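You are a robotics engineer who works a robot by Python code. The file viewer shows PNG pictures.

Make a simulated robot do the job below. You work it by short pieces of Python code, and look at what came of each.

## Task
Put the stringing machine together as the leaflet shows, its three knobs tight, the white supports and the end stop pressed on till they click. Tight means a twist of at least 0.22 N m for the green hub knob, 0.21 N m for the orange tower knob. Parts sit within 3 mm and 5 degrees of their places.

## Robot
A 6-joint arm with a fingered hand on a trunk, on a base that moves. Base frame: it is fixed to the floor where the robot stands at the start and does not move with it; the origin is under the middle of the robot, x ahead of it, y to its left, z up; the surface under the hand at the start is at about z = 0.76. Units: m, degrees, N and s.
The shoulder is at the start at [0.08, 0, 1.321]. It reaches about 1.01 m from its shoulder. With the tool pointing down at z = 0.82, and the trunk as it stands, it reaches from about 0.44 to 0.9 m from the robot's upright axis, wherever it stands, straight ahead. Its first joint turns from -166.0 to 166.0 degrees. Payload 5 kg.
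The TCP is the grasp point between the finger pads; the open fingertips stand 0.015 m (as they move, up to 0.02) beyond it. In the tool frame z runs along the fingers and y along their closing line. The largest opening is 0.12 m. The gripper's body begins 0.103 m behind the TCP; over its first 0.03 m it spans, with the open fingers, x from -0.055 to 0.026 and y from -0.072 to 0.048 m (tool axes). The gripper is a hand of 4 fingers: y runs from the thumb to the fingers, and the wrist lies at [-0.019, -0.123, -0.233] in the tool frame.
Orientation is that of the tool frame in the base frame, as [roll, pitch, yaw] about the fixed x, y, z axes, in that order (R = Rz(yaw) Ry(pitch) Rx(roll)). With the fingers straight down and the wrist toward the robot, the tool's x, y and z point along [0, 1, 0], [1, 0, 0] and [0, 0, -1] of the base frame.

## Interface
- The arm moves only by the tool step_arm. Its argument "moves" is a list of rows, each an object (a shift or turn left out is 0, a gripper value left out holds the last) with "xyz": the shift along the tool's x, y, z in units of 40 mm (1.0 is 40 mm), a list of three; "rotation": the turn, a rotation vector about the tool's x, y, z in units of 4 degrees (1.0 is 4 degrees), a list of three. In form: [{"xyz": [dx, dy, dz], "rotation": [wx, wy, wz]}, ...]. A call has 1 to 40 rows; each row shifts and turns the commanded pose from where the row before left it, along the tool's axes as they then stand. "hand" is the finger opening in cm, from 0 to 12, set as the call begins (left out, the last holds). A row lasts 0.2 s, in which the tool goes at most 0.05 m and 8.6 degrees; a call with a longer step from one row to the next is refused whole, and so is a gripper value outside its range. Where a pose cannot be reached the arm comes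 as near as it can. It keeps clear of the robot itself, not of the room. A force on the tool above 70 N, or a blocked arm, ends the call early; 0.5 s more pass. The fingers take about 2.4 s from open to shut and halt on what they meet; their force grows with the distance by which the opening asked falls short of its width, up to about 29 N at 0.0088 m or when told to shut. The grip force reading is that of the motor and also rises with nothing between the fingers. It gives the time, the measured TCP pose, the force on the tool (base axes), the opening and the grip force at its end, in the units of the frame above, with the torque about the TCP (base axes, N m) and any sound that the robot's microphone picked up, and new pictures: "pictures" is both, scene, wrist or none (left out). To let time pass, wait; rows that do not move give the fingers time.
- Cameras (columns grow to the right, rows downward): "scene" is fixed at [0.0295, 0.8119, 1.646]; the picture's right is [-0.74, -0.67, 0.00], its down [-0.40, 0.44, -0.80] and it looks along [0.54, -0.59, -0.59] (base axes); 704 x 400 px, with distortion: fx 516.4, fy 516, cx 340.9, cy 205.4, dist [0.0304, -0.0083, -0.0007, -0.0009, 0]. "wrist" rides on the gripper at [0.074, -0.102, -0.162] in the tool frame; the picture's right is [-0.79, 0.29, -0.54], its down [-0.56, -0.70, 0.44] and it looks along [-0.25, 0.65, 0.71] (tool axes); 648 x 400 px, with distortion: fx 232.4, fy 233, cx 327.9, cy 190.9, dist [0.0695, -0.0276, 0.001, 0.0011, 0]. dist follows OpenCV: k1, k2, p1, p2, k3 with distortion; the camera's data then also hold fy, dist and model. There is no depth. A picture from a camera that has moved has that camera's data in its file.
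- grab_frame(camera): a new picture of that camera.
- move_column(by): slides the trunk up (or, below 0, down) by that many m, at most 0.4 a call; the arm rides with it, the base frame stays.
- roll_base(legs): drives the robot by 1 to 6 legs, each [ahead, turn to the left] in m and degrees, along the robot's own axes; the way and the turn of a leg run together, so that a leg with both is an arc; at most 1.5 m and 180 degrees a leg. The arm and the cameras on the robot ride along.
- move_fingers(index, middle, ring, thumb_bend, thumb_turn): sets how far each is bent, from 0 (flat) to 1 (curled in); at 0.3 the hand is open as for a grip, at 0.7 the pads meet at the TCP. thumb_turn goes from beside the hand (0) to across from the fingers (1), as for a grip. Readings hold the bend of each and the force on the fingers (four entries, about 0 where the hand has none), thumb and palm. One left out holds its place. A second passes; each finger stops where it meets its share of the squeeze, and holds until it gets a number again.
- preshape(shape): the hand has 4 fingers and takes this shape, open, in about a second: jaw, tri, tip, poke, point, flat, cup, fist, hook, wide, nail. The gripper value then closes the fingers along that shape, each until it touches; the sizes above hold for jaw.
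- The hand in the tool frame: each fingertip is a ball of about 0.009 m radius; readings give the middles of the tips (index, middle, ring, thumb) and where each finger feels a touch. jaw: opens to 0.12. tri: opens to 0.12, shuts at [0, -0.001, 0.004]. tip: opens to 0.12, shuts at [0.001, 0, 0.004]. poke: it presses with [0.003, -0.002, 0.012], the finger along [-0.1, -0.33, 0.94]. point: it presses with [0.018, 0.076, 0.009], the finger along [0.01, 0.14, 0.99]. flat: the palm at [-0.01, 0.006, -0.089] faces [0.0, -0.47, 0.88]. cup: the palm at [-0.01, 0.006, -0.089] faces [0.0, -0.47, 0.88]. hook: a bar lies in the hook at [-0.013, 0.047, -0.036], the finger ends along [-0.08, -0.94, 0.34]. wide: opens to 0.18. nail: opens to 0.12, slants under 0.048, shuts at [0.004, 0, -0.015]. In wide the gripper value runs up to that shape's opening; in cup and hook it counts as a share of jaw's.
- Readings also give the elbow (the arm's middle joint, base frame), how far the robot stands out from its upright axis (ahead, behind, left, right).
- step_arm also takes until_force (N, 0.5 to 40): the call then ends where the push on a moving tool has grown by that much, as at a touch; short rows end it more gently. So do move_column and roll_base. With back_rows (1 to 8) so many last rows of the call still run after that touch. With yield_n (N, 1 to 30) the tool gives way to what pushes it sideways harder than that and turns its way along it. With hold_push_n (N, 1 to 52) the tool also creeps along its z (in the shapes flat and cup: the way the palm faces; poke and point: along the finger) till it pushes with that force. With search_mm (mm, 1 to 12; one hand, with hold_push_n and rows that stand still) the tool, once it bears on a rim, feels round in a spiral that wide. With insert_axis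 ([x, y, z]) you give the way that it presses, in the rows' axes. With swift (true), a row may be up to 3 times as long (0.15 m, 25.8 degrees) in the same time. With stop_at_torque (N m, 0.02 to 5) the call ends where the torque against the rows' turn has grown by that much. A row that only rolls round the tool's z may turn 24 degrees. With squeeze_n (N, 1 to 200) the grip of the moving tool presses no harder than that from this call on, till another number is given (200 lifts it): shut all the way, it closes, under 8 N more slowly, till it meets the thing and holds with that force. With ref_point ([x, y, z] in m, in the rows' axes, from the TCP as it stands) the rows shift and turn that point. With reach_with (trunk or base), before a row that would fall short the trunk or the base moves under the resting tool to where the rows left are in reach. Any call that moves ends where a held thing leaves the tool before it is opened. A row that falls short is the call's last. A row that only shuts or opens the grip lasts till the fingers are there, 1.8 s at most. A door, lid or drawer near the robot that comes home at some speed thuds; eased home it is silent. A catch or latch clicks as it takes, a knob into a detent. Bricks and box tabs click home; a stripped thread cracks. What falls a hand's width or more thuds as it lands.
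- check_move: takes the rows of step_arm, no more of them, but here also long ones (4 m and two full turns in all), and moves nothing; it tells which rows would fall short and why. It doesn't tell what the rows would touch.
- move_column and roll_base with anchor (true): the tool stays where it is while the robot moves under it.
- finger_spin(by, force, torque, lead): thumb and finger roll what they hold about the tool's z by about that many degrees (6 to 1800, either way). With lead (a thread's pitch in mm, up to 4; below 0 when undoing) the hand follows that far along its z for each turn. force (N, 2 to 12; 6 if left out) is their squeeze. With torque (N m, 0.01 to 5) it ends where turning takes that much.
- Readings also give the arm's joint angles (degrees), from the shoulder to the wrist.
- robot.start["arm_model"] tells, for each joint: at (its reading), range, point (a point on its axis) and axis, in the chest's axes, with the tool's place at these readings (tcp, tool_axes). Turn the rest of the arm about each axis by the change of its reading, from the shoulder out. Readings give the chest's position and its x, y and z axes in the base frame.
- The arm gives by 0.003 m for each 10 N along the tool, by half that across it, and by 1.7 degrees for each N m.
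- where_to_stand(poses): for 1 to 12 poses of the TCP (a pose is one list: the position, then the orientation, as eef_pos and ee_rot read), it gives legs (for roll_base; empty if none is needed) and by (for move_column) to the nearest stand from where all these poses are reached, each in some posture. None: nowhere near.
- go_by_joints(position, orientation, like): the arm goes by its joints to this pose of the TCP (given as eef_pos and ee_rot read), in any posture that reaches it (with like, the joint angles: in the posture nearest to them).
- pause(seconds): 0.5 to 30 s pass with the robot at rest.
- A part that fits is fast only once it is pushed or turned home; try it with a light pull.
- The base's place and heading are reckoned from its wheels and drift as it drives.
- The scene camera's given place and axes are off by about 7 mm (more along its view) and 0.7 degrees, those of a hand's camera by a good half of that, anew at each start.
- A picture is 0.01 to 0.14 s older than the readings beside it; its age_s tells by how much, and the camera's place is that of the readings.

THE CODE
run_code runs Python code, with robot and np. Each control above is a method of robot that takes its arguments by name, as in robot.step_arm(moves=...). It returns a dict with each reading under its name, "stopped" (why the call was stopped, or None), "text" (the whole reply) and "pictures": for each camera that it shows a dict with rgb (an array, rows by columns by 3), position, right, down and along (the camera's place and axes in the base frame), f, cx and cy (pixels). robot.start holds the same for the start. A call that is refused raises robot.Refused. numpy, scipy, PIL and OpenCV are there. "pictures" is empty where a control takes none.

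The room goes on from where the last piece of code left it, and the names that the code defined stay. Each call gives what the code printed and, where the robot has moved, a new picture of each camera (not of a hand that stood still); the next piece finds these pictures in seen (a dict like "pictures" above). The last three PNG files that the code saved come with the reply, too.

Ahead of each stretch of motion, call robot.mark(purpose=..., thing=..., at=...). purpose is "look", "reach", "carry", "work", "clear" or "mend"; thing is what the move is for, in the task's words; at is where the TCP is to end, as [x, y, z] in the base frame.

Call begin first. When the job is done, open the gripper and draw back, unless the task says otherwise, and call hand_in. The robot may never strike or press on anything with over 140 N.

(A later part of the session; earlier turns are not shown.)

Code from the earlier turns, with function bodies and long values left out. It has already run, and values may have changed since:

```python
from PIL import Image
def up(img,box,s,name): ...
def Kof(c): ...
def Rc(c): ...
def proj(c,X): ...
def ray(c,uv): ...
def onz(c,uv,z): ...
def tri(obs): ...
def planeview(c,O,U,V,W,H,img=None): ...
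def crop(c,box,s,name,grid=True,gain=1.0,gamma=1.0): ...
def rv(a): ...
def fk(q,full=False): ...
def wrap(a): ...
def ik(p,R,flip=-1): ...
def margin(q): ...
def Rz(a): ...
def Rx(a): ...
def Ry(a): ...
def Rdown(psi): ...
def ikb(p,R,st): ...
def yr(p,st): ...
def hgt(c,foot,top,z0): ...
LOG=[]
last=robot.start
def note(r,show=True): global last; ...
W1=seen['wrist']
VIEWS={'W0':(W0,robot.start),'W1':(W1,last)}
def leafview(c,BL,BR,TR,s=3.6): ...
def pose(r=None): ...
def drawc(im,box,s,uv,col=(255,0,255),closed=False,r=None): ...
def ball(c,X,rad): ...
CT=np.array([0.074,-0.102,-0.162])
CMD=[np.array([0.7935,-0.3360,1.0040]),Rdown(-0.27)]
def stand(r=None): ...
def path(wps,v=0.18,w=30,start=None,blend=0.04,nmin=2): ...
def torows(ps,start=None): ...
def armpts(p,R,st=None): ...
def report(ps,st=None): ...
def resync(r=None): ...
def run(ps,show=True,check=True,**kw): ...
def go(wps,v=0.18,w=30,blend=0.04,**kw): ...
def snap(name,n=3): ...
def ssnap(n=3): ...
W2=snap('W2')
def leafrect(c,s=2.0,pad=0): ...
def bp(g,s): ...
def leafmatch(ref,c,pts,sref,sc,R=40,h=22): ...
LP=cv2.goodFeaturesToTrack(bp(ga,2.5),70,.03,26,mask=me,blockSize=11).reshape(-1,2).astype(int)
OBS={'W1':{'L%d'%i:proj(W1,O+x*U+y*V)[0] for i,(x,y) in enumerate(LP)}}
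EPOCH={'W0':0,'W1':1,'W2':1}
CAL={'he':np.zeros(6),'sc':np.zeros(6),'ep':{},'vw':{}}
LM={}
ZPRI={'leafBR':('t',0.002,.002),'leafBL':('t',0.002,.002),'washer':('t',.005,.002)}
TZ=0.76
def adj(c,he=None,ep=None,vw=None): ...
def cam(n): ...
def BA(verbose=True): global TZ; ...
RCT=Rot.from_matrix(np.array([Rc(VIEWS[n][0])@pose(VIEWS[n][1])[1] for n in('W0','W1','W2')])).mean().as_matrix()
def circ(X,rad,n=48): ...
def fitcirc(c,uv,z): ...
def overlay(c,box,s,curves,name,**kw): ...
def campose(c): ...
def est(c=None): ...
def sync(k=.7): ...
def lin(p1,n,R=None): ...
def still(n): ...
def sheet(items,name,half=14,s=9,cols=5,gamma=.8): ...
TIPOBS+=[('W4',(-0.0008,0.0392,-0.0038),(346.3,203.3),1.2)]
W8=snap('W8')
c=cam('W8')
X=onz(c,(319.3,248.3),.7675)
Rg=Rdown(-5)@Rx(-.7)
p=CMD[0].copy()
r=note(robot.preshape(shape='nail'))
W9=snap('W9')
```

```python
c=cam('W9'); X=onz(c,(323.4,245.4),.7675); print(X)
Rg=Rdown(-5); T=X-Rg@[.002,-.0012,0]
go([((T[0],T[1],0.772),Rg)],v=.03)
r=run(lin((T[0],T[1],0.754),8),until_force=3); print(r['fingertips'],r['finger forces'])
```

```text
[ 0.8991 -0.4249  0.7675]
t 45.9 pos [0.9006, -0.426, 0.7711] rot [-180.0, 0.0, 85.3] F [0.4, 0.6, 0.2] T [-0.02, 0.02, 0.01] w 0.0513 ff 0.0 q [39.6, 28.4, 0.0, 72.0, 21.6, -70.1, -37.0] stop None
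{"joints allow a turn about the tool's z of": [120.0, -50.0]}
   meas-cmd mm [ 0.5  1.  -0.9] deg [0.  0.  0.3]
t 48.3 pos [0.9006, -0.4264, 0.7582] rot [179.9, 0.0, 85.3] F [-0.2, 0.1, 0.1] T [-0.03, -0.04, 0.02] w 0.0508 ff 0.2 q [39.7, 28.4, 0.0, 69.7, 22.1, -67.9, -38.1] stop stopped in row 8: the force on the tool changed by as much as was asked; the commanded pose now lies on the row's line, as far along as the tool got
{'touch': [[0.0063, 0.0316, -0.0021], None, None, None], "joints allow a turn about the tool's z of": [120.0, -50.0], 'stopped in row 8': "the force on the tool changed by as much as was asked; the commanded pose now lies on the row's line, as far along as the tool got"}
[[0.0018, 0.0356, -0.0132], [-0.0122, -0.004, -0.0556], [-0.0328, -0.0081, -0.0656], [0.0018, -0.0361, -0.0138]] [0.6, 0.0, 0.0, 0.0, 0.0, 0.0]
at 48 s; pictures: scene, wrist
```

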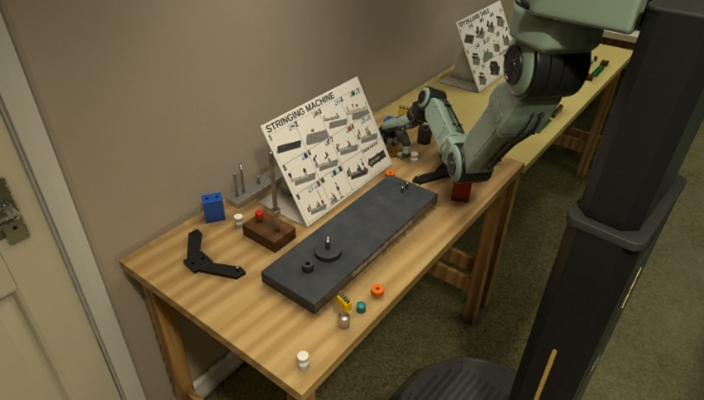

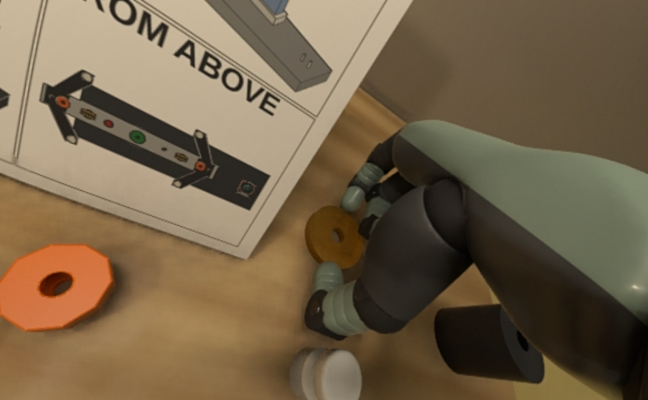

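```python
CMD[0],CMD[1]=est()
r=run(still(3),hold_push_n=4); print(r['fingertips'],r['finger forces']); resync()
r=run(still(5),hand=0,squeeze_n=8,hold_push_n=4); print(r['fingertips'],r['finger forces']); resync()
```

```text
t 49.0 pos [0.9009, -0.4264, 0.7583] rot [179.8, 0.1, 85.2] F [0.3, -0.2, 3.6] T [0.04, -0.08, -0.01] w 0.0508 ff 0.1 q [39.8, 28.3, 0.0, 69.8, 22.2, -67.7, -38.1] stop None
{'mean force': [0.28, -0.45, 2.59], 'touch': [[0.0058, 0.0314, -0.0018], None, None, None], "joints allow a turn about the tool's z of": [120.0, -50.0]}
   meas-cmd mm [0.  1.  0.9] deg [-0.07 -0.07 -0.07]
[[0.0017, 0.0345, -0.0123], [-0.0122, -0.004, -0.0556], [-0.0328, -0.0081, -0.0656], [0.0018, -0.0361, -0.0138]] [4.1, 0.0, 0.0, 0.0, 0.0, 0.0]
t 51.0 pos [0.8994, -0.4275, 0.7545] rot [179.9, 0.1, 85.2] F [-0.2, 0.1, 4.1] T [0.01, -0.09, 0.01] w 0.0436 ff 7.9 q [39.8, 28.3, 0.0, 69.2, 22.3, -67.4, -38.4] stop None
{'mean force': [-0.04, -0.15, 3.61], 'touch': [[0.0035, 0.0254, -0.0114], None, None, [0.0043, -0.026, -0.0142]], "joints allow a turn about the tool's z of": [120.0, -50.0]}
   meas-cmd mm [-1.5 -1.1 -3.8] deg [ 0.01  0.1  -0.  ]
[[0.0034, 0.0312, -0.0159], [-0.0116, -0.0022, -0.0692], [-0.0326, -0.0051, -0.0783], [0.0034, -0.0316, -0.016]] [9.9, 0.1, 0.0, 0.0, 7.9, 0.0]
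at 51 s; pictures: scene, wrist
```

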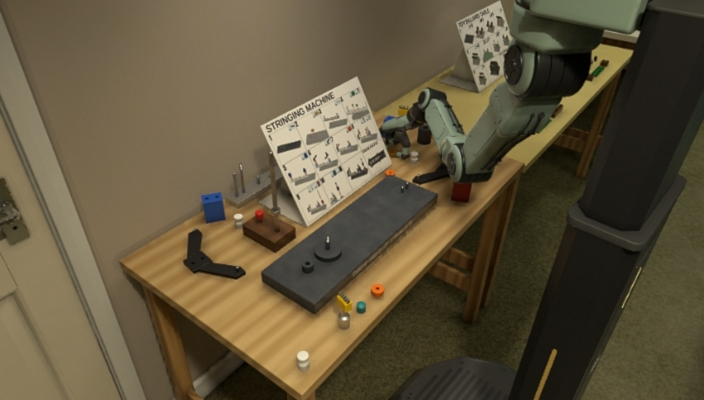

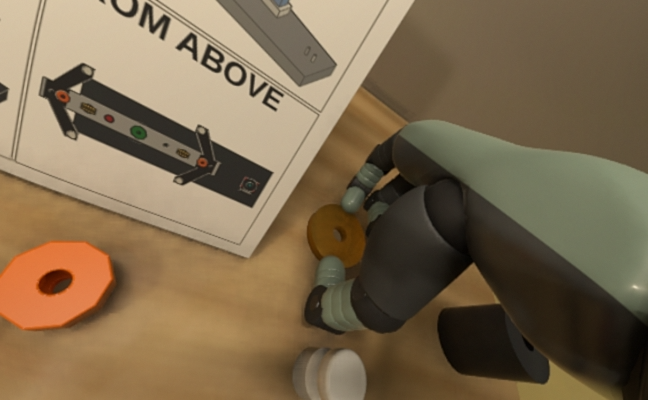

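```python
robot.mark(purpose='carry',thing='washer',at=[0.685,0.12,0.81])
p=CMD[0].copy()
r=run([(p+[0,0,dz],CMD[1]) for dz in(.002,.006,.013,.021,.03,.04,.05,.058)]); print(r['finger forces'],r['fingertips'])
W10=snap('W10');EPOCH['W10']=1;print(sync())
crop(W10,(270,170,400,330),6,'a.png',gamma=.7)
```

```text
t 53.0 pos [0.9002, -0.4262, 0.796] rot [180.0, -0.1, 85.3] F [-0.6, 0.4, -0.4] T [-0.02, 0.01, 0.01] w 0.0266 ff 0.3 q [39.6, 28.7, 0.0, 75.6, 21.2, -73.8, -35.5] stop stopped in row 8: the held thing left the tool; the commanded pose is now the measured one
{"joints allow a turn about the tool's z of": [130.0, -60.0], 'stopped in row 8': 'the held thing left the tool; the commanded pose is now the measured one'}
[0.0, 0.1, 0.0, 0.1, 0.1, 0.1] [[0.0044, 0.0209, -0.0148], [-0.011, -0.0043, -0.0563], [-0.0331, -0.0095, -0.0664], [0.0029, -0.0225, -0.0174]]
[ 0.3 -0.3 -0.2]
at 53 s; pictures: scene, wrist, a.png
```

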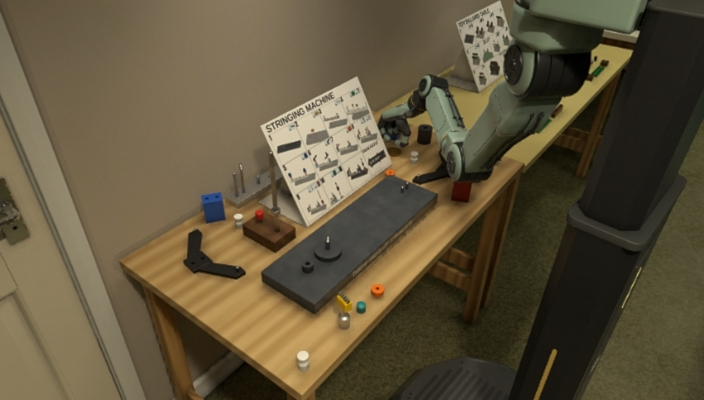

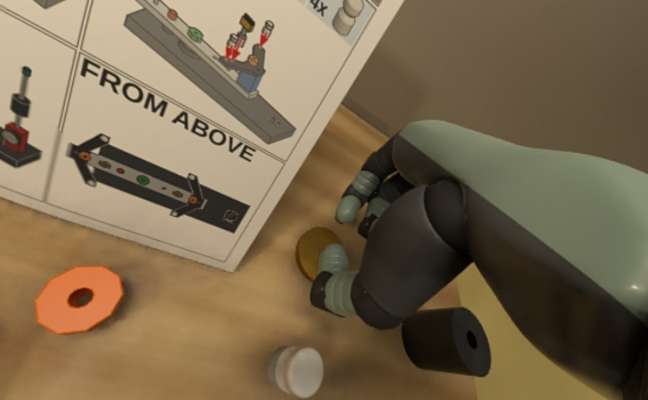

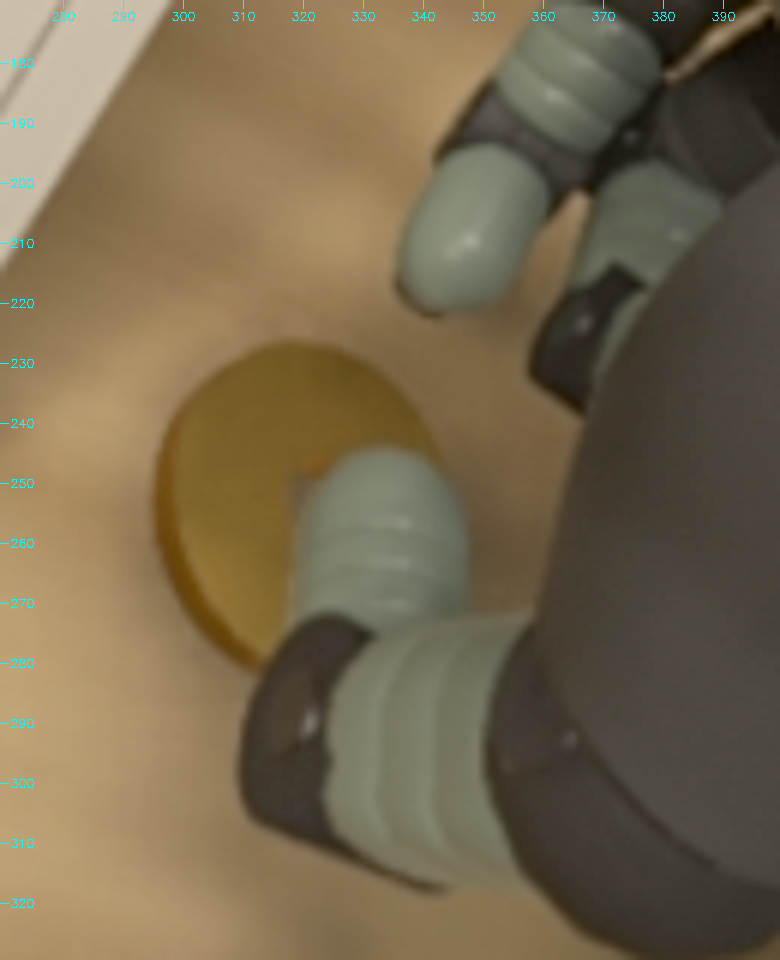

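```python
ZPRI['washer']=('a',.768,.0007); ZPRI['leafBR']=('a',.7625,.002)
for n in('W6','W7','W8','W9','W10'): OBS[n]=leafmatch(W2,VIEWS[n][0],LP,1.5,2.0)
TIPOBS+=[('W7',(0.0112,0.0292,0.0048),(329.3,210.2),1.),('W7',(-0.0107,0.0294,0.0052),(347.7,221.5),1.),('W9',(0.0023,0.0336,-0.0121),(349,202.7),1.),('W10',(0.0044,0.0209,-0.0148),(345.5,212.3),1.),('W10',(0.0029,-0.0225,-0.0174),(334.3,256.3),1.5)]
BA(False); print(CAL['he'][:3]*1e3,np.degrees(CAL['he'][3:]),TZ,LM['washer'])
for v in CAL['vw']: print(v,(CAL['vw'][v][:3]*1e3).round(1),np.degrees(CAL['vw'][v][3:]).round(2))
for v,pt,uv,s in TIPOBS:
    c=VIEWS[v][0]; p_,R_=campose(c); print(v,(proj(adj(c,CAL['he']),p_+R_@np.array(pt))[0]-uv).round(1),end=' ')
print()
print('W9',onz(cam('W9'),(323.4,245.4),.768))
print('W10',fitcirc(cam('W10'),[(319,226.3),(305,231),(298.3,245),(299.2,260),(305,272),(332,230.3),(341,241.5)],.768))
```

```text
[-4.2432 -0.4445  0.9651] [-0.1409 -0.0149  0.1345] 0.7634299685479385 [ 0.9029 -0.4254  0.7677]
W1 [ 0.2 -0.6  0.5] [-0.09 -0.1  -0.06]
W2 [2.6 0.6 0.2] [-0.06 -0.06 -0.03]
W0 [ 0.  -0.  -0.5] [-0.    0.11 -0.  ]
W3 [-0.8 -0.4 -0.3] [0.   0.01 0.04]
W4 [ 0.6 -0.1  0.3] [-0.02 -0.06  0.04]
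W5 [-0.8  0.1 -0.7] [-0.01  0.04  0.01]
W6 [-0.2  1.3  0.3] [0.07 0.01 0.01]
W7 [ 0.2 -0.3  0.3] [-0.   -0.01 -0.02]
W8 [-0.7 -0.1 -0.2] [ 0.01  0.03 -0.01]
W9 [ 0.7 -0.3 -0.7] [-0.03 -0.01 -0.  ]
W10 [-0.5  0.3  0.7] [0.16 0.04 0.01]
W1 [-0.7 -0.5] W1 [-0.4  0.8] W1 [-0.2  1.5] W4 [0.9 1. ] W7 [ 0.2 -1.3] W7 [-0.6 -0.4] W9 [-0.4  0.7] W10 [-0.2 -0.7] W10 [0.7 0.1] 
W9 [ 0.8997 -0.4241  0.768 ]
W10 (array([ 0.8991, -0.4335,  0.768 ]), np.float64(0.026480026430832117), np.float64(0.0002681950090012506))
at 53 s; pictures: none, as the robot has not moved
```

```python
def toolcam():
    d=dict(W1); d['position']=CT.copy(); d['right'],d['down'],d['along']=RCT; return adj(d,CAL['he'])
TC=toolcam()
for uv in[(338,235),(339,235.5),(340,235)]: print(onz(TC,uv,-.0137))
print(proj(TC,[[.0034,.0312,-.0159],[.0034,-.0316,-.016],[.0036,0,-.0137]]))
import os; print(os.listdir('.'))
```

```text
[ 0.0038 -0.0028 -0.0137]
[ 0.0028 -0.0026 -0.0137]
[ 0.0021 -0.0017 -0.0137]
[[349.5949 202.9753]
 [329.9209 267.9711]
 [339.1059 232.3142]]
['now.json', '.link', '.new', 'a.png', '.mark', 'c.png', '.shown', 'printed.txt', 'pics', 'b.png']
at 53 s; pictures: none, as the robot has not moved
```

```python
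X=np.array([.8991,-.4333,.768]); Rg=Rdown(-5); T=X-Rg@[.0033,-.0008,0]
robot.mark(purpose='mend',thing='washer',at=[float(T[0]),float(T[1]),0.756])
go([((T[0],T[1],0.762),Rg)],v=.035,hand=5.1); print(last['fingertips'])
r=run(still(5),hold_push_n=4); print(r['fingertips'],r['finger forces']); resync()
Wa=snap('tmp'); crop(Wa,(280,170,400,330),6,'a.png',gamma=.7)
```

```text
t 54.9 pos [0.8989, -0.4367, 0.7623] rot [180.0, -0.2, 85.3] F [-0.5, 0.3, 0.0] T [0.03, 0.01, 0.01] w 0.0505 ff 0.0 q [40.5, 29.3, 0.0, 69.0, 22.4, -68.6, -38.7] stop None
{"joints allow a turn about the tool's z of": [120.0, -50.0]}
   meas-cmd mm [-0.7 -0.   0.3] deg [ 0.2  -0.02  0.3 ]
[[0.0016, 0.0345, -0.0135], [-0.0104, -0.0043, -0.0549], [-0.0331, -0.0095, -0.0664], [0.0016, -0.0354, -0.0143]]
t 56.3 pos [0.8992, -0.4377, 0.7566] rot [179.6, -0.1, 84.8] F [0.2, -0.7, 4.9] T [-0.01, -0.08, -0.06] w 0.0503 ff 0.0 q [40.5, 29.1, 0.0, 68.3, 22.4, -67.2, -38.7] stop None
{'mean force': [0.19, 0.16, 1.33], 'touch': [[0.0066, 0.0308, -0.0032], None, None, [-0.0023, -0.028, -0.0029]], "joints allow a turn about the tool's z of": [120.0, -40.0]}
   meas-cmd mm [-0.4 -1.  -5.4] deg [ 0.06 -0.41 -0.2 ]
[[0.0016, 0.0345, -0.0135], [-0.0104, -0.0043, -0.0549], [-0.0331, -0.0095, -0.0664], [0.0015, -0.0346, -0.0144]] [3.2, 0.0, 0.0, 0.0, 0.9, 0.0]
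at 56 s; pictures: scene, wrist, a.png
```

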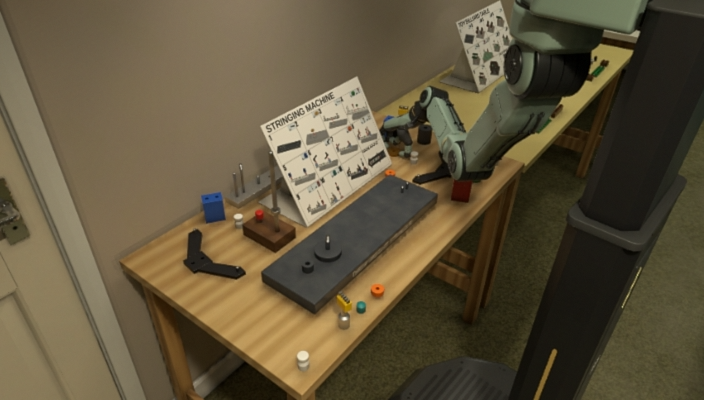

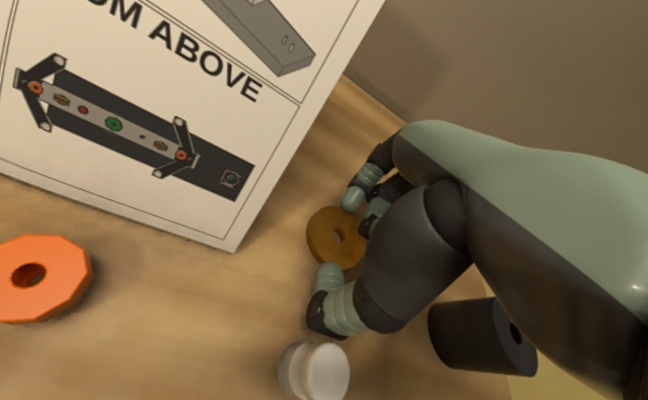

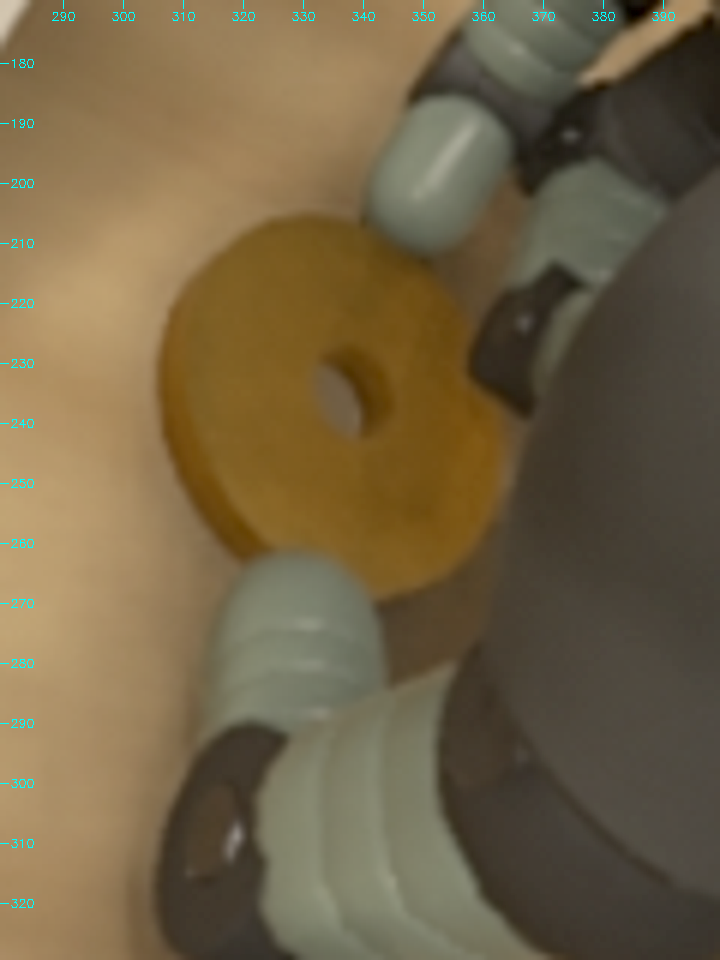

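```python
def fi(r=None):
    r=r or last; print('   tips',r['fingertips'][0],r['fingertips'][1],r['fingertips'][3],'forces',r['finger forces'],'bend',r['bend'])
r=run(still(5),hand=0,squeeze_n=5,hold_push_n=4); fi(); resync()
Wb=snap('tmp')
robot.mark(purpose='carry',thing='washer',at=[0.685,0.12,0.81])
p=CMD[0].copy()
r=run([(p+[0,0,dz],CMD[1]) for dz in(.002,.004,.007)]); fi()
Wc=snap('tmp')
Image.fromarray(np.hstack([crop(x,(290,180,390,300),6,None,gamma=.7) for x in(Wb,Wc)])).save('a.png')
```

```text
t 57.8 pos [0.8998, -0.4365, 0.7541] rot [179.7, 0.0, 84.7] F [-1.2, -0.8, 3.4] T [0.0, -0.04, 0.03] w 0.0434 ff 4.5 q [40.5, 29.0, 0.0, 68.0, 22.5, -67.0, -38.8] stop None
{'mean force': [0.31, -0.59, 2.97], 'touch': [[0.0041, 0.026, -0.0109], None, None, [0.0024, -0.0254, -0.0134]], "joints allow a turn about the tool's z of": [120.0, -40.0]}
   meas-cmd mm [ 0.6  1.2 -2.5] deg [-0.09  0.11 -0.1 ]
   tips [0.0029, 0.0308, -0.0148] [-0.0106, -0.0043, -0.0664] [0.0031, -0.0321, -0.016] forces [7.1, 0.0, 0.0, 0.0, 5.5, 0.0] bend [0.65, 0.99, 1.0, 0.46, 1.0]
t 58.8 pos [0.8984, -0.4365, 0.76] rot [179.8, 0.1, 84.7] F [0.3, -0.2, -0.4] T [0.0, 0.01, 0.02] w 0.0424 ff 5.0 q [40.5, 29.0, 0.0, 68.9, 22.2, -67.9, -38.4] stop None
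{'touch': [[-0.0013, 0.0248, -0.0071], None, None, [-0.0025, -0.0244, -0.0073]], "joints allow a turn about the tool's z of": [120.0, -50.0]}
   meas-cmd mm [-1.4  0.  -1.1] deg [-0.09  0.11 -0.  ]
   tips [0.0034, 0.0306, -0.0135] [-0.011, -0.0031, -0.0668] [0.0031, -0.0321, -0.016] forces [3.7, 0.0, 0.0, 0.0, 3.8, 0.0] bend [0.66, 1.0, 1.0, 0.47, 1.0]
at 59 s; pictures: scene, wrist, a.png
```

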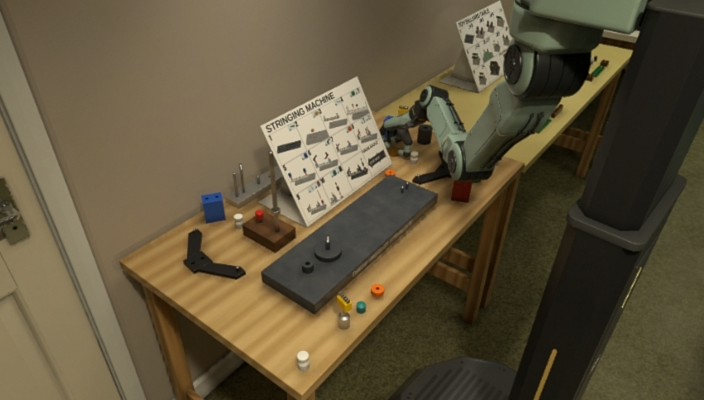

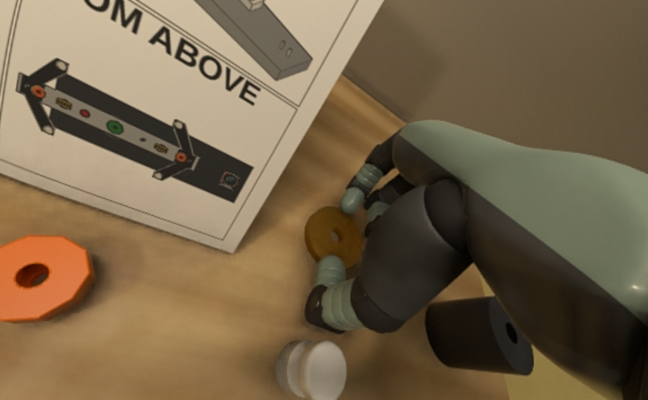

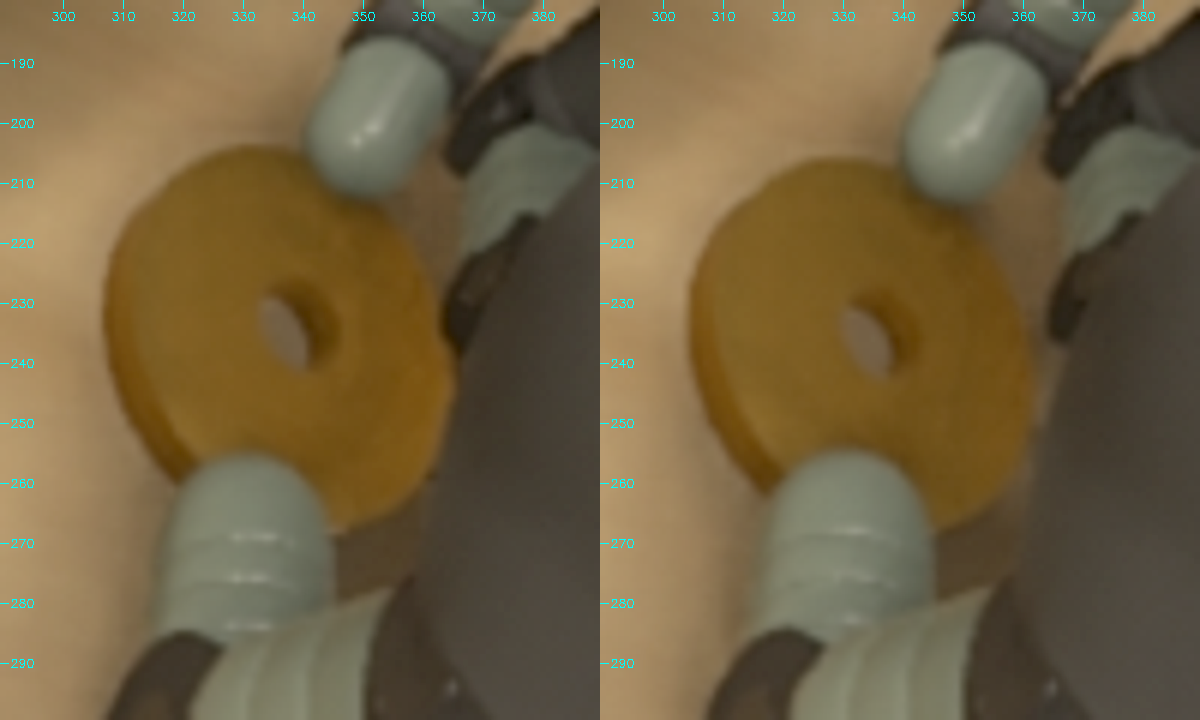

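```python
r=note(robot.pause(seconds=1.0)); print(r.get('mean force'),r.get('touch')); fi()
Wd=snap('tmp')
Image.fromarray(np.hstack([crop(x,(300,195,370,275),9,None,gamma=.7) for x in(Wc,Wd)])).save('a.png')
for z in(-.013,-.011,-.009,-.007): print(onz(TC,(336.5,235),z))
print(est()[0])
```

```text
t 59.8 pos [0.8986, -0.4367, 0.7603] rot [179.8, 0.1, 84.7] F [-0.9, -0.5, -1.5] T [0.01, 0.0, -0.02] w 0.0424 ff 5.0 q [40.5, 29.1, 0.0, 68.9, 22.2, -67.9, -38.4] stop None
[0.19, 0.17, -0.78] [[-0.0009, 0.025, -0.0072], None, None, [-0.0022, -0.0242, -0.007]]
   tips [0.0034, 0.0306, -0.0135] [-0.011, -0.0031, -0.0668] [0.0031, -0.0321, -0.016] forces [3.8, 0.1, 0.1, 0.1, 3.9, 0.1] bend [0.66, 1.0, 1.0, 0.47, 1.0]
[ 0.0048 -0.0031 -0.013 ]
[ 0.0038 -0.0017 -0.011 ]
[ 0.0028 -0.0004 -0.009 ]
[ 0.0018  0.001  -0.007 ]
[ 0.8989 -0.4372  0.7596]
at 60 s; pictures: scene, wrist, a.png
```

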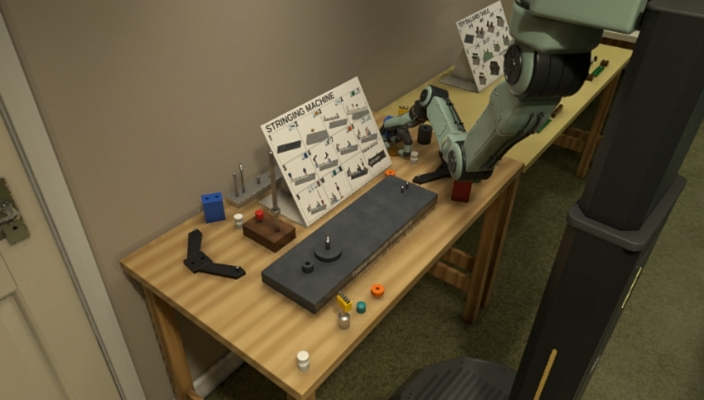

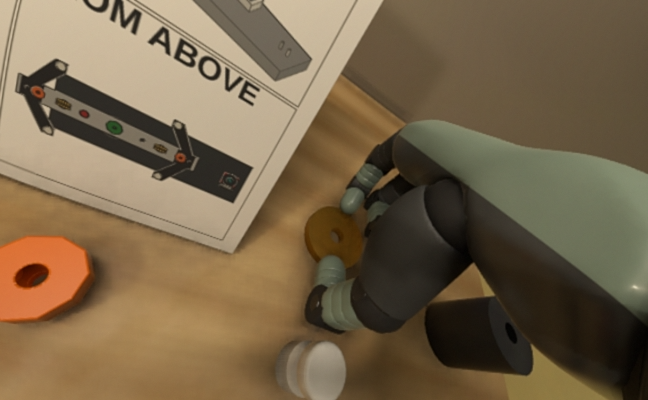

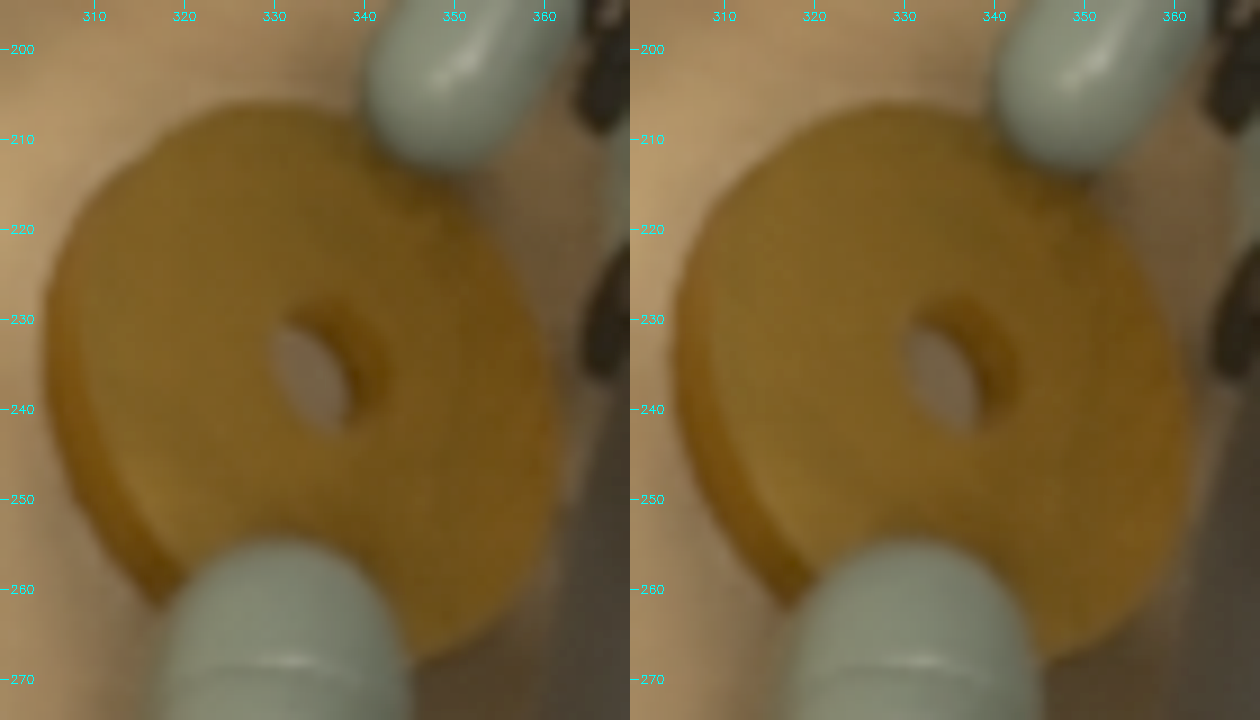

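```python
CMD[0],CMD[1]=est()
r=run([(CMD[0]-[0,0,.0007],CMD[1])]*3,hand=0,squeeze_n=11); fi()
We=snap('tmp')
p=CMD[0].copy()
r=run([(p+[0,0,dz],CMD[1]) for dz in(.001,.002,.003,.003,.003,.003)]); fi()
Wf=snap('tmp')
Image.fromarray(np.hstack([crop(x,(300,195,370,275),7,None,gamma=.7) for x in(Wd,We,Wf)])).save('a.png')
```

```text
t 60.6 pos [0.8987, -0.4367, 0.7599] rot [179.8, 0.1, 84.7] F [0.3, 0.2, -0.4] T [-0.01, -0.04, 0.01] w 0.0419 ff 11.2 q [40.5, 29.1, 0.0, 68.8, 22.3, -67.8, -38.4] stop None
{'mean force': [0.2, 0.27, -0.96], 'touch': [[-0.0016, 0.0255, -0.0066], None, None, [-0.0012, -0.0247, -0.006]], "joints allow a turn about the tool's z of": [120.0, -50.0]}
   meas-cmd mm [-0.2  0.5  1. ] deg [-0.02 -0.04  0.01]
   tips [0.0036, 0.0314, -0.0149] [-0.011, -0.0032, -0.069] [0.0031, -0.0321, -0.016] forces [9.1, 0.1, 0.1, 0.0, 9.2, 0.0] bend [0.66, 1.0, 1.0, 0.47, 1.0]
t 61.9 pos [0.9008, -0.4386, 0.7629] rot [179.8, 0.1, 84.7] F [0.5, 0.6, -0.2] T [-0.02, -0.03, 0.05] w 0.0418 ff 11.0 q [40.5, 29.1, 0.0, 69.1, 22.2, -68.2, -38.2] stop None
{'mean force': [-0.17, 0.21, -0.75], 'touch': [[-0.001, 0.0249, -0.0066], None, None, [-0.0026, -0.025, -0.0065]], "joints allow a turn about the tool's z of": [120.0, -50.0]}
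   meas-cmd mm [ 1.9 -1.4  1. ] deg [-0.02 -0.04  0.01]
   tips [0.0025, 0.03, -0.015] [-0.011, -0.0032, -0.069] [0.0031, -0.0321, -0.016] forces [8.9, 0.1, 0.1, 0.0, 8.9, 0.0] bend [0.66, 1.0, 1.0, 0.47, 1.0]
at 62 s; pictures: scene, wrist, a.png
```

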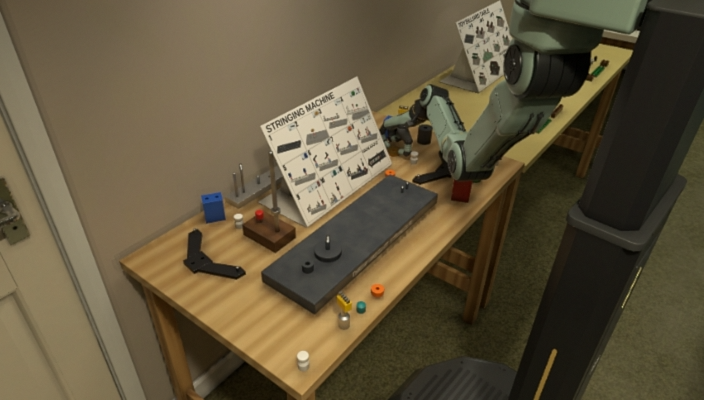

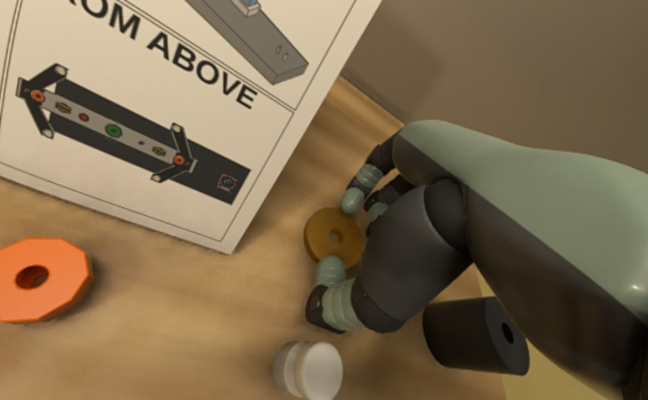

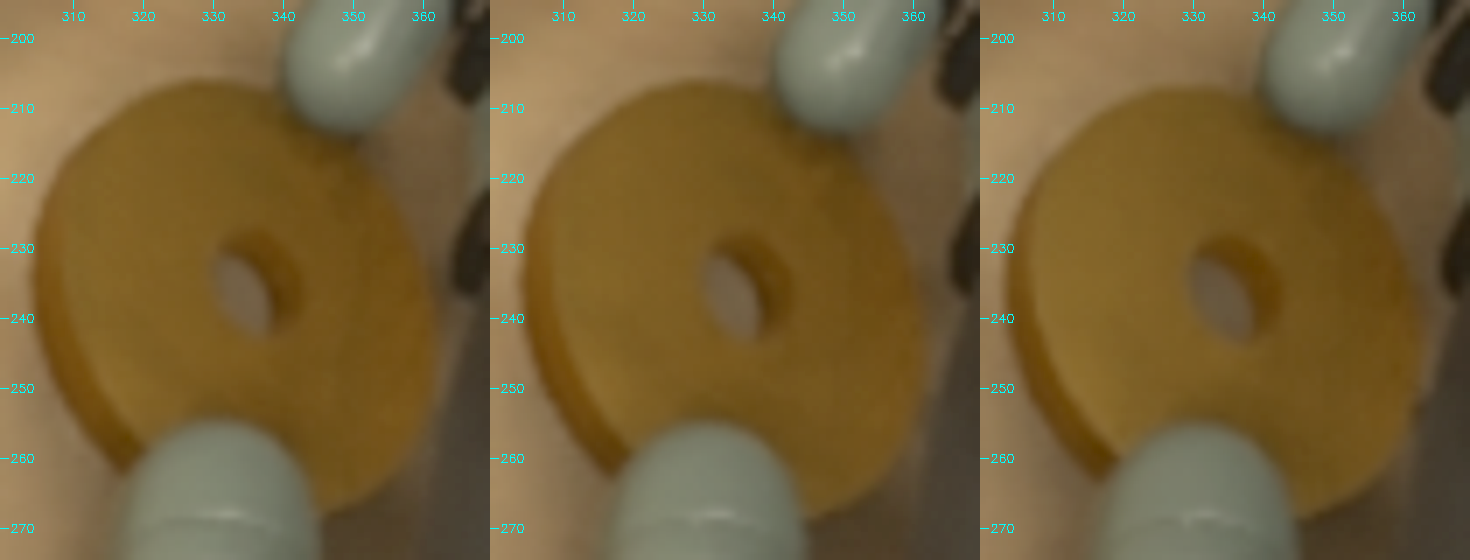

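```python
CMD[0],CMD[1]=est(); print(CMD[0])
robot.mark(purpose='mend',thing='washer',at=[0.9,-0.431,0.757])
p=CMD[0].copy(); p[2]=.7580
run(lin(p,3))
run(still(2),hand=4.9); fi()
Wg=snap('tmp'); CMD[0],CMD[1]=est(Wg); print(CMD[0])
crop(Wg,(300,195,370,275),9,'a.png',gamma=.7)
```

```text
[ 0.9002 -0.4378  0.7622]
t 62.8 pos [0.8999, -0.4369, 0.7595] rot [179.8, 0.1, 84.7] F [1.1, -0.1, 0.5] T [0.03, 0.04, 0.0] w 0.0422 ff 10.2 q [40.5, 29.1, 0.0, 68.7, 22.3, -67.8, -38.4] stop None
{'touch': [[-0.0022, 0.0245, -0.0067], None, None, [-0.0014, -0.0243, -0.0074]], "joints allow a turn about the tool's z of": [120.0, -50.0]}
   meas-cmd mm [-0.3  0.9  1.5] deg [-0.04 -0.1  -0.05]
t 64.3 pos [0.8989, -0.4372, 0.7576] rot [179.8, 0.1, 84.7] F [0.0, -0.3, 0.1] T [0.02, 0.0, 0.01] w 0.0493 ff 0.0 q [40.5, 29.0, 0.0, 68.7, 22.3, -67.7, -38.4] stop None
{'mean force': [-0.11, -0.06, 0.57], "joints allow a turn about the tool's z of": [120.0, -50.0]}
   meas-cmd mm [-1.3  0.6 -0.4] deg [-0.04 -0.1  -0.05]
   tips [0.0028, 0.0332, -0.0141] [-0.0111, -0.005, -0.0555] [0.0028, -0.0346, -0.0153] forces [0.1, 0.0, 0.0, 0.0, 0.0, 0.0] bend [0.63, 0.93, 0.96, 0.42, 1.0]
[ 0.8992 -0.4371  0.7583]
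at 64 s; pictures: scene, wrist, a.png
```

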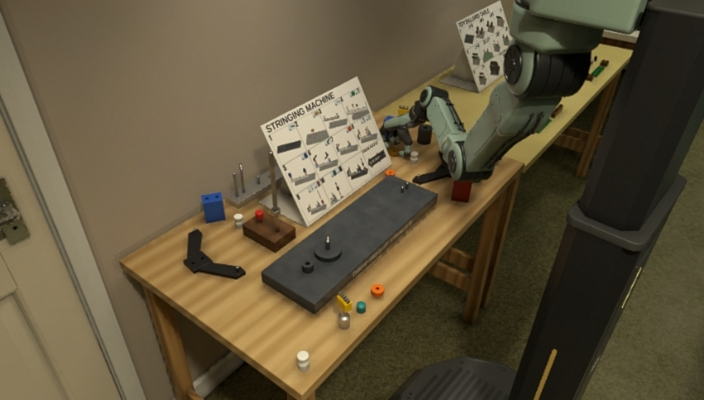

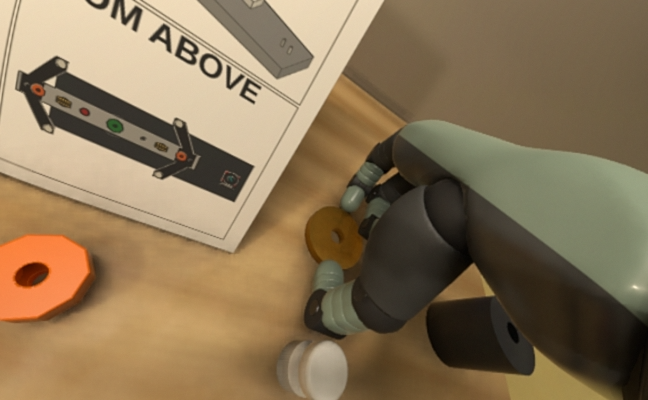

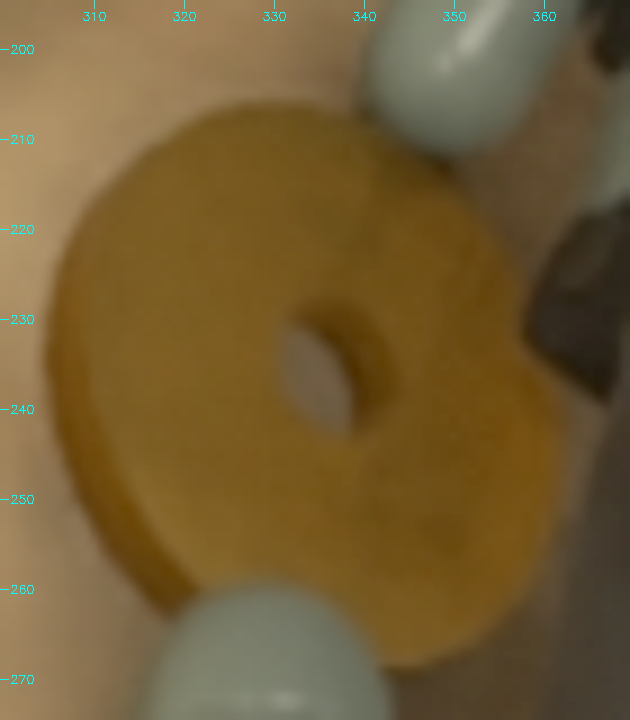

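```python
print(onz(TC,(337.3,235.2),-.0098))
p=CMD[0]+CMD[1]@[.0057,0,0]; p[2]=.7572
run(lin(p,2))
run(still(4),hand=0,squeeze_n=10); fi()
Wh=snap('tmp')
robot.mark(purpose='carry',thing='washer',at=[0.685,0.12,0.81])
p=CMD[0].copy()
r=run([(p+[0,0,dz],CMD[1]) for dz in(.001,.003,.005,.008,.008,.008)]); fi()
Wi=snap('tmp')
Image.fromarray(np.hstack([crop(x,(300,195,375,280),8,None,gamma=.7) for x in(Wh,Wi)])).save('a.png')
```

```text
[ 0.0024 -0.0006 -0.0098]
t 65.0 pos [0.902, -0.4315, 0.7565] rot [179.8, 0.1, 84.7] F [0.1, -0.7, -0.1] T [-0.02, 0.03, 0.0] w 0.0493 ff 0.0 q [40.0, 28.6, 0.0, 69.3, 22.0, -67.6, -37.9] stop None
{"joints allow a turn about the tool's z of": [120.0, -50.0]}
   meas-cmd mm [ 2.3 -0.  -0.7] deg [-0.02 -0.02  0.01]
t 66.7 pos [0.9003, -0.4314, 0.7596] rot [179.7, 0.1, 84.7] F [-1.3, -0.6, 2.9] T [0.03, -0.04, -0.01] w 0.0418 ff 10.0 q [40.0, 28.6, 0.0, 69.4, 22.0, -67.7, -37.9] stop None
{'mean force': [-0.21, 0.03, 1.44], 'touch': [[-0.0017, 0.025, -0.0087], None, None, [-0.0007, -0.0246, -0.0087]], "joints allow a turn about the tool's z of": [120.0, -50.0]}
   meas-cmd mm [0.6 0.1 2.4] deg [-0.03 -0.12  0.01]
   tips [0.0027, 0.0301, -0.0144] [-0.0113, -0.0038, -0.0673] [0.0014, -0.0319, -0.0157] forces [9.4, 0.0, 0.0, 0.0, 9.4, 0.0] bend [0.66, 0.99, 1.0, 0.46, 1.0]
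t 68.1 pos [0.8996, -0.4311, 0.7656] rot [179.8, 0.1, 84.7] F [-0.6, -0.8, -1.1] T [0.0, -0.07, -0.03] w 0.0406 ff 10.0 q [40.0, 28.5, 0.0, 70.8, 21.8, -69.0, -37.3] stop None
{'mean force': [-0.02, 0.02, -1.53], 'touch': [[-0.0026, 0.0239, -0.006], None, None, [-0.0021, -0.0254, -0.0061]], "joints allow a turn about the tool's z of": [120.0, -50.0]}
   meas-cmd mm [-0.1  0.4  0.4] deg [-0.02 -0.02  0.01]
   tips [0.0035, 0.0301, -0.0133] [-0.011, -0.0031, -0.0696] [0.0027, -0.0314, -0.0164] forces [8.8, 0.1, 0.0, 0.0, 8.8, 0.0] bend [0.66, 1.0, 1.0, 0.46, 1.0]
at 68 s; pictures: scene, wrist, a.png
```

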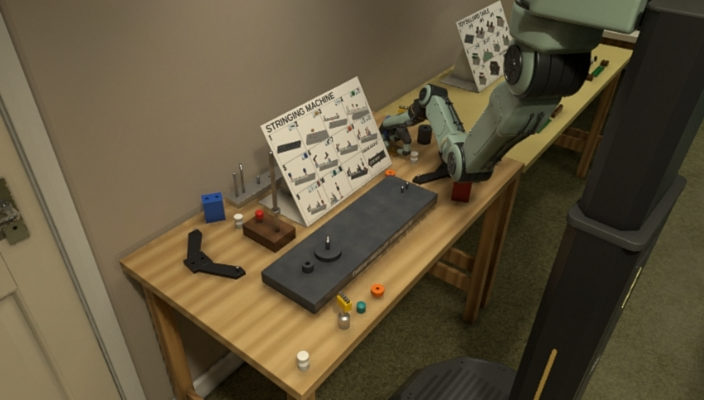

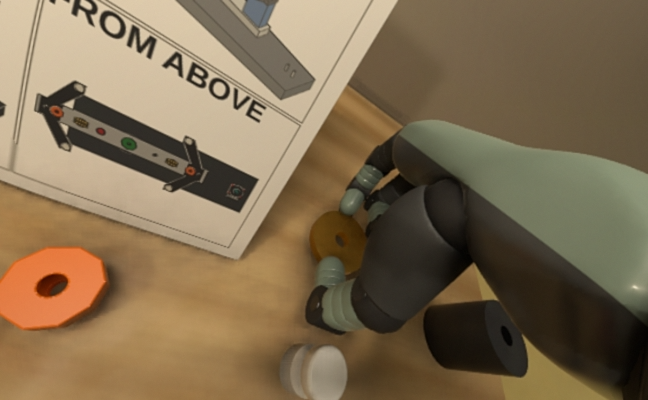

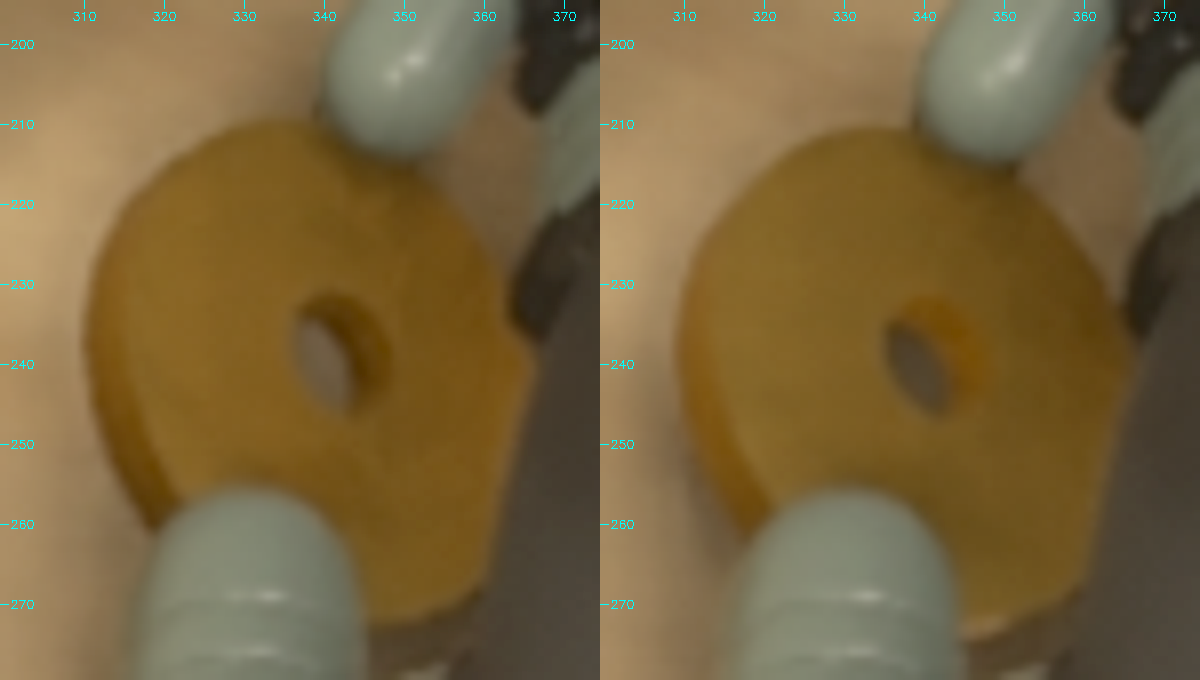

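```python
print(LM['hubfoot'],LM['socket'])
ps=path([((0.89,-0.425,0.825),Rdown(-5)),((0.77,-0.33,0.85),Rdown(0)),((0.69,0.04,0.87),Rdown(20))],v=.13,w=20,blend=.05); report(ps)
robot.mark(purpose='carry',thing='washer',at=[0.685,0.12,0.81])
run(ps); fi()
W11=snap('W11');EPOCH['W11']=1;print(sync())
crop(W11,(300,195,375,280),8,'a.png',gamma=.7)
```

```text
[0.6859 0.1224 0.8146] [0.6807 0.1971 0.8202]
rows 26 joint margin 6 at 23 low elbow (np.float64(0.912), [0.336, -0.07]) end q [-12.2724 -10.8385 140.8251   4.8265 -93.251   -6.142 ]
t 73.8 pos [0.6878, 0.0387, 0.8691] rot [-180.0, 0.1, 110.3] F [0.6, -0.1, -0.1] T [0.01, -0.01, 0.0] w 0.0408 ff 9.9 q [-11.9, -11.2, 0.0, 141.2, 5.0, -93.4, -6.8] stop None
{'touch': [[-0.0035, 0.0246, -0.0067], None, None, [-0.0015, -0.0253, -0.0056]], "joints allow a turn about the tool's z of": [60.0, -50.0]}
   meas-cmd mm [-2.2 -1.3 -0.9] deg [-0.09 -0.03  0.3 ]
   tips [0.0035, 0.0301, -0.0133] [-0.011, -0.0031, -0.0696] [0.0027, -0.0314, -0.0164] forces [10.1, 0.1, 0.0, 0.0, 10.1, 0.0] bend [0.67, 1.0, 1.0, 0.46, 1.0]
[-1.1 -1.2 -1. ]
at 74 s; pictures: scene, wrist, a.png
```

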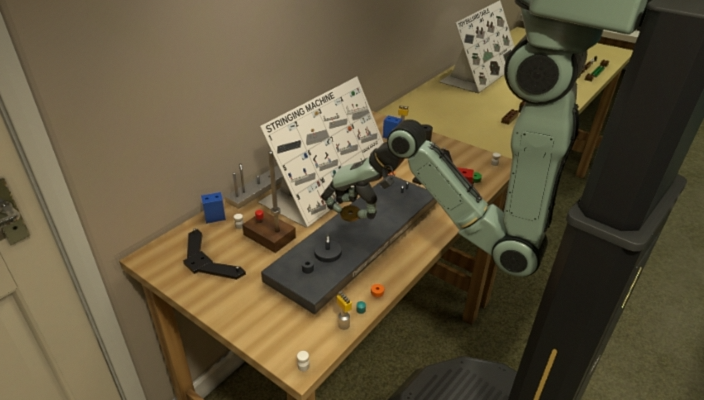

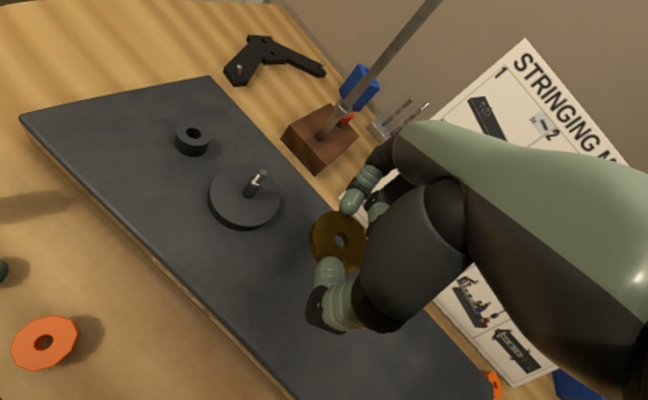

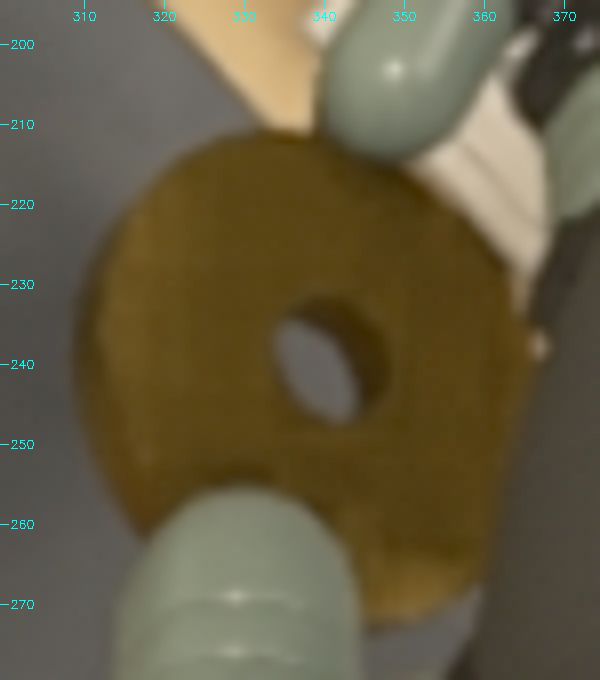

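```python
crop(W11,(160,110,300,240),8,'a.png',gamma=.6)
crop(W11,(210,20,450,190),5,'b.png',gamma=.7)
S11=ssnap(); crop(S11,(305,185,385,265),12,'c.png',gamma=.7)
```

```text
at 74 s; pictures: a.png, b.png, c.png
```

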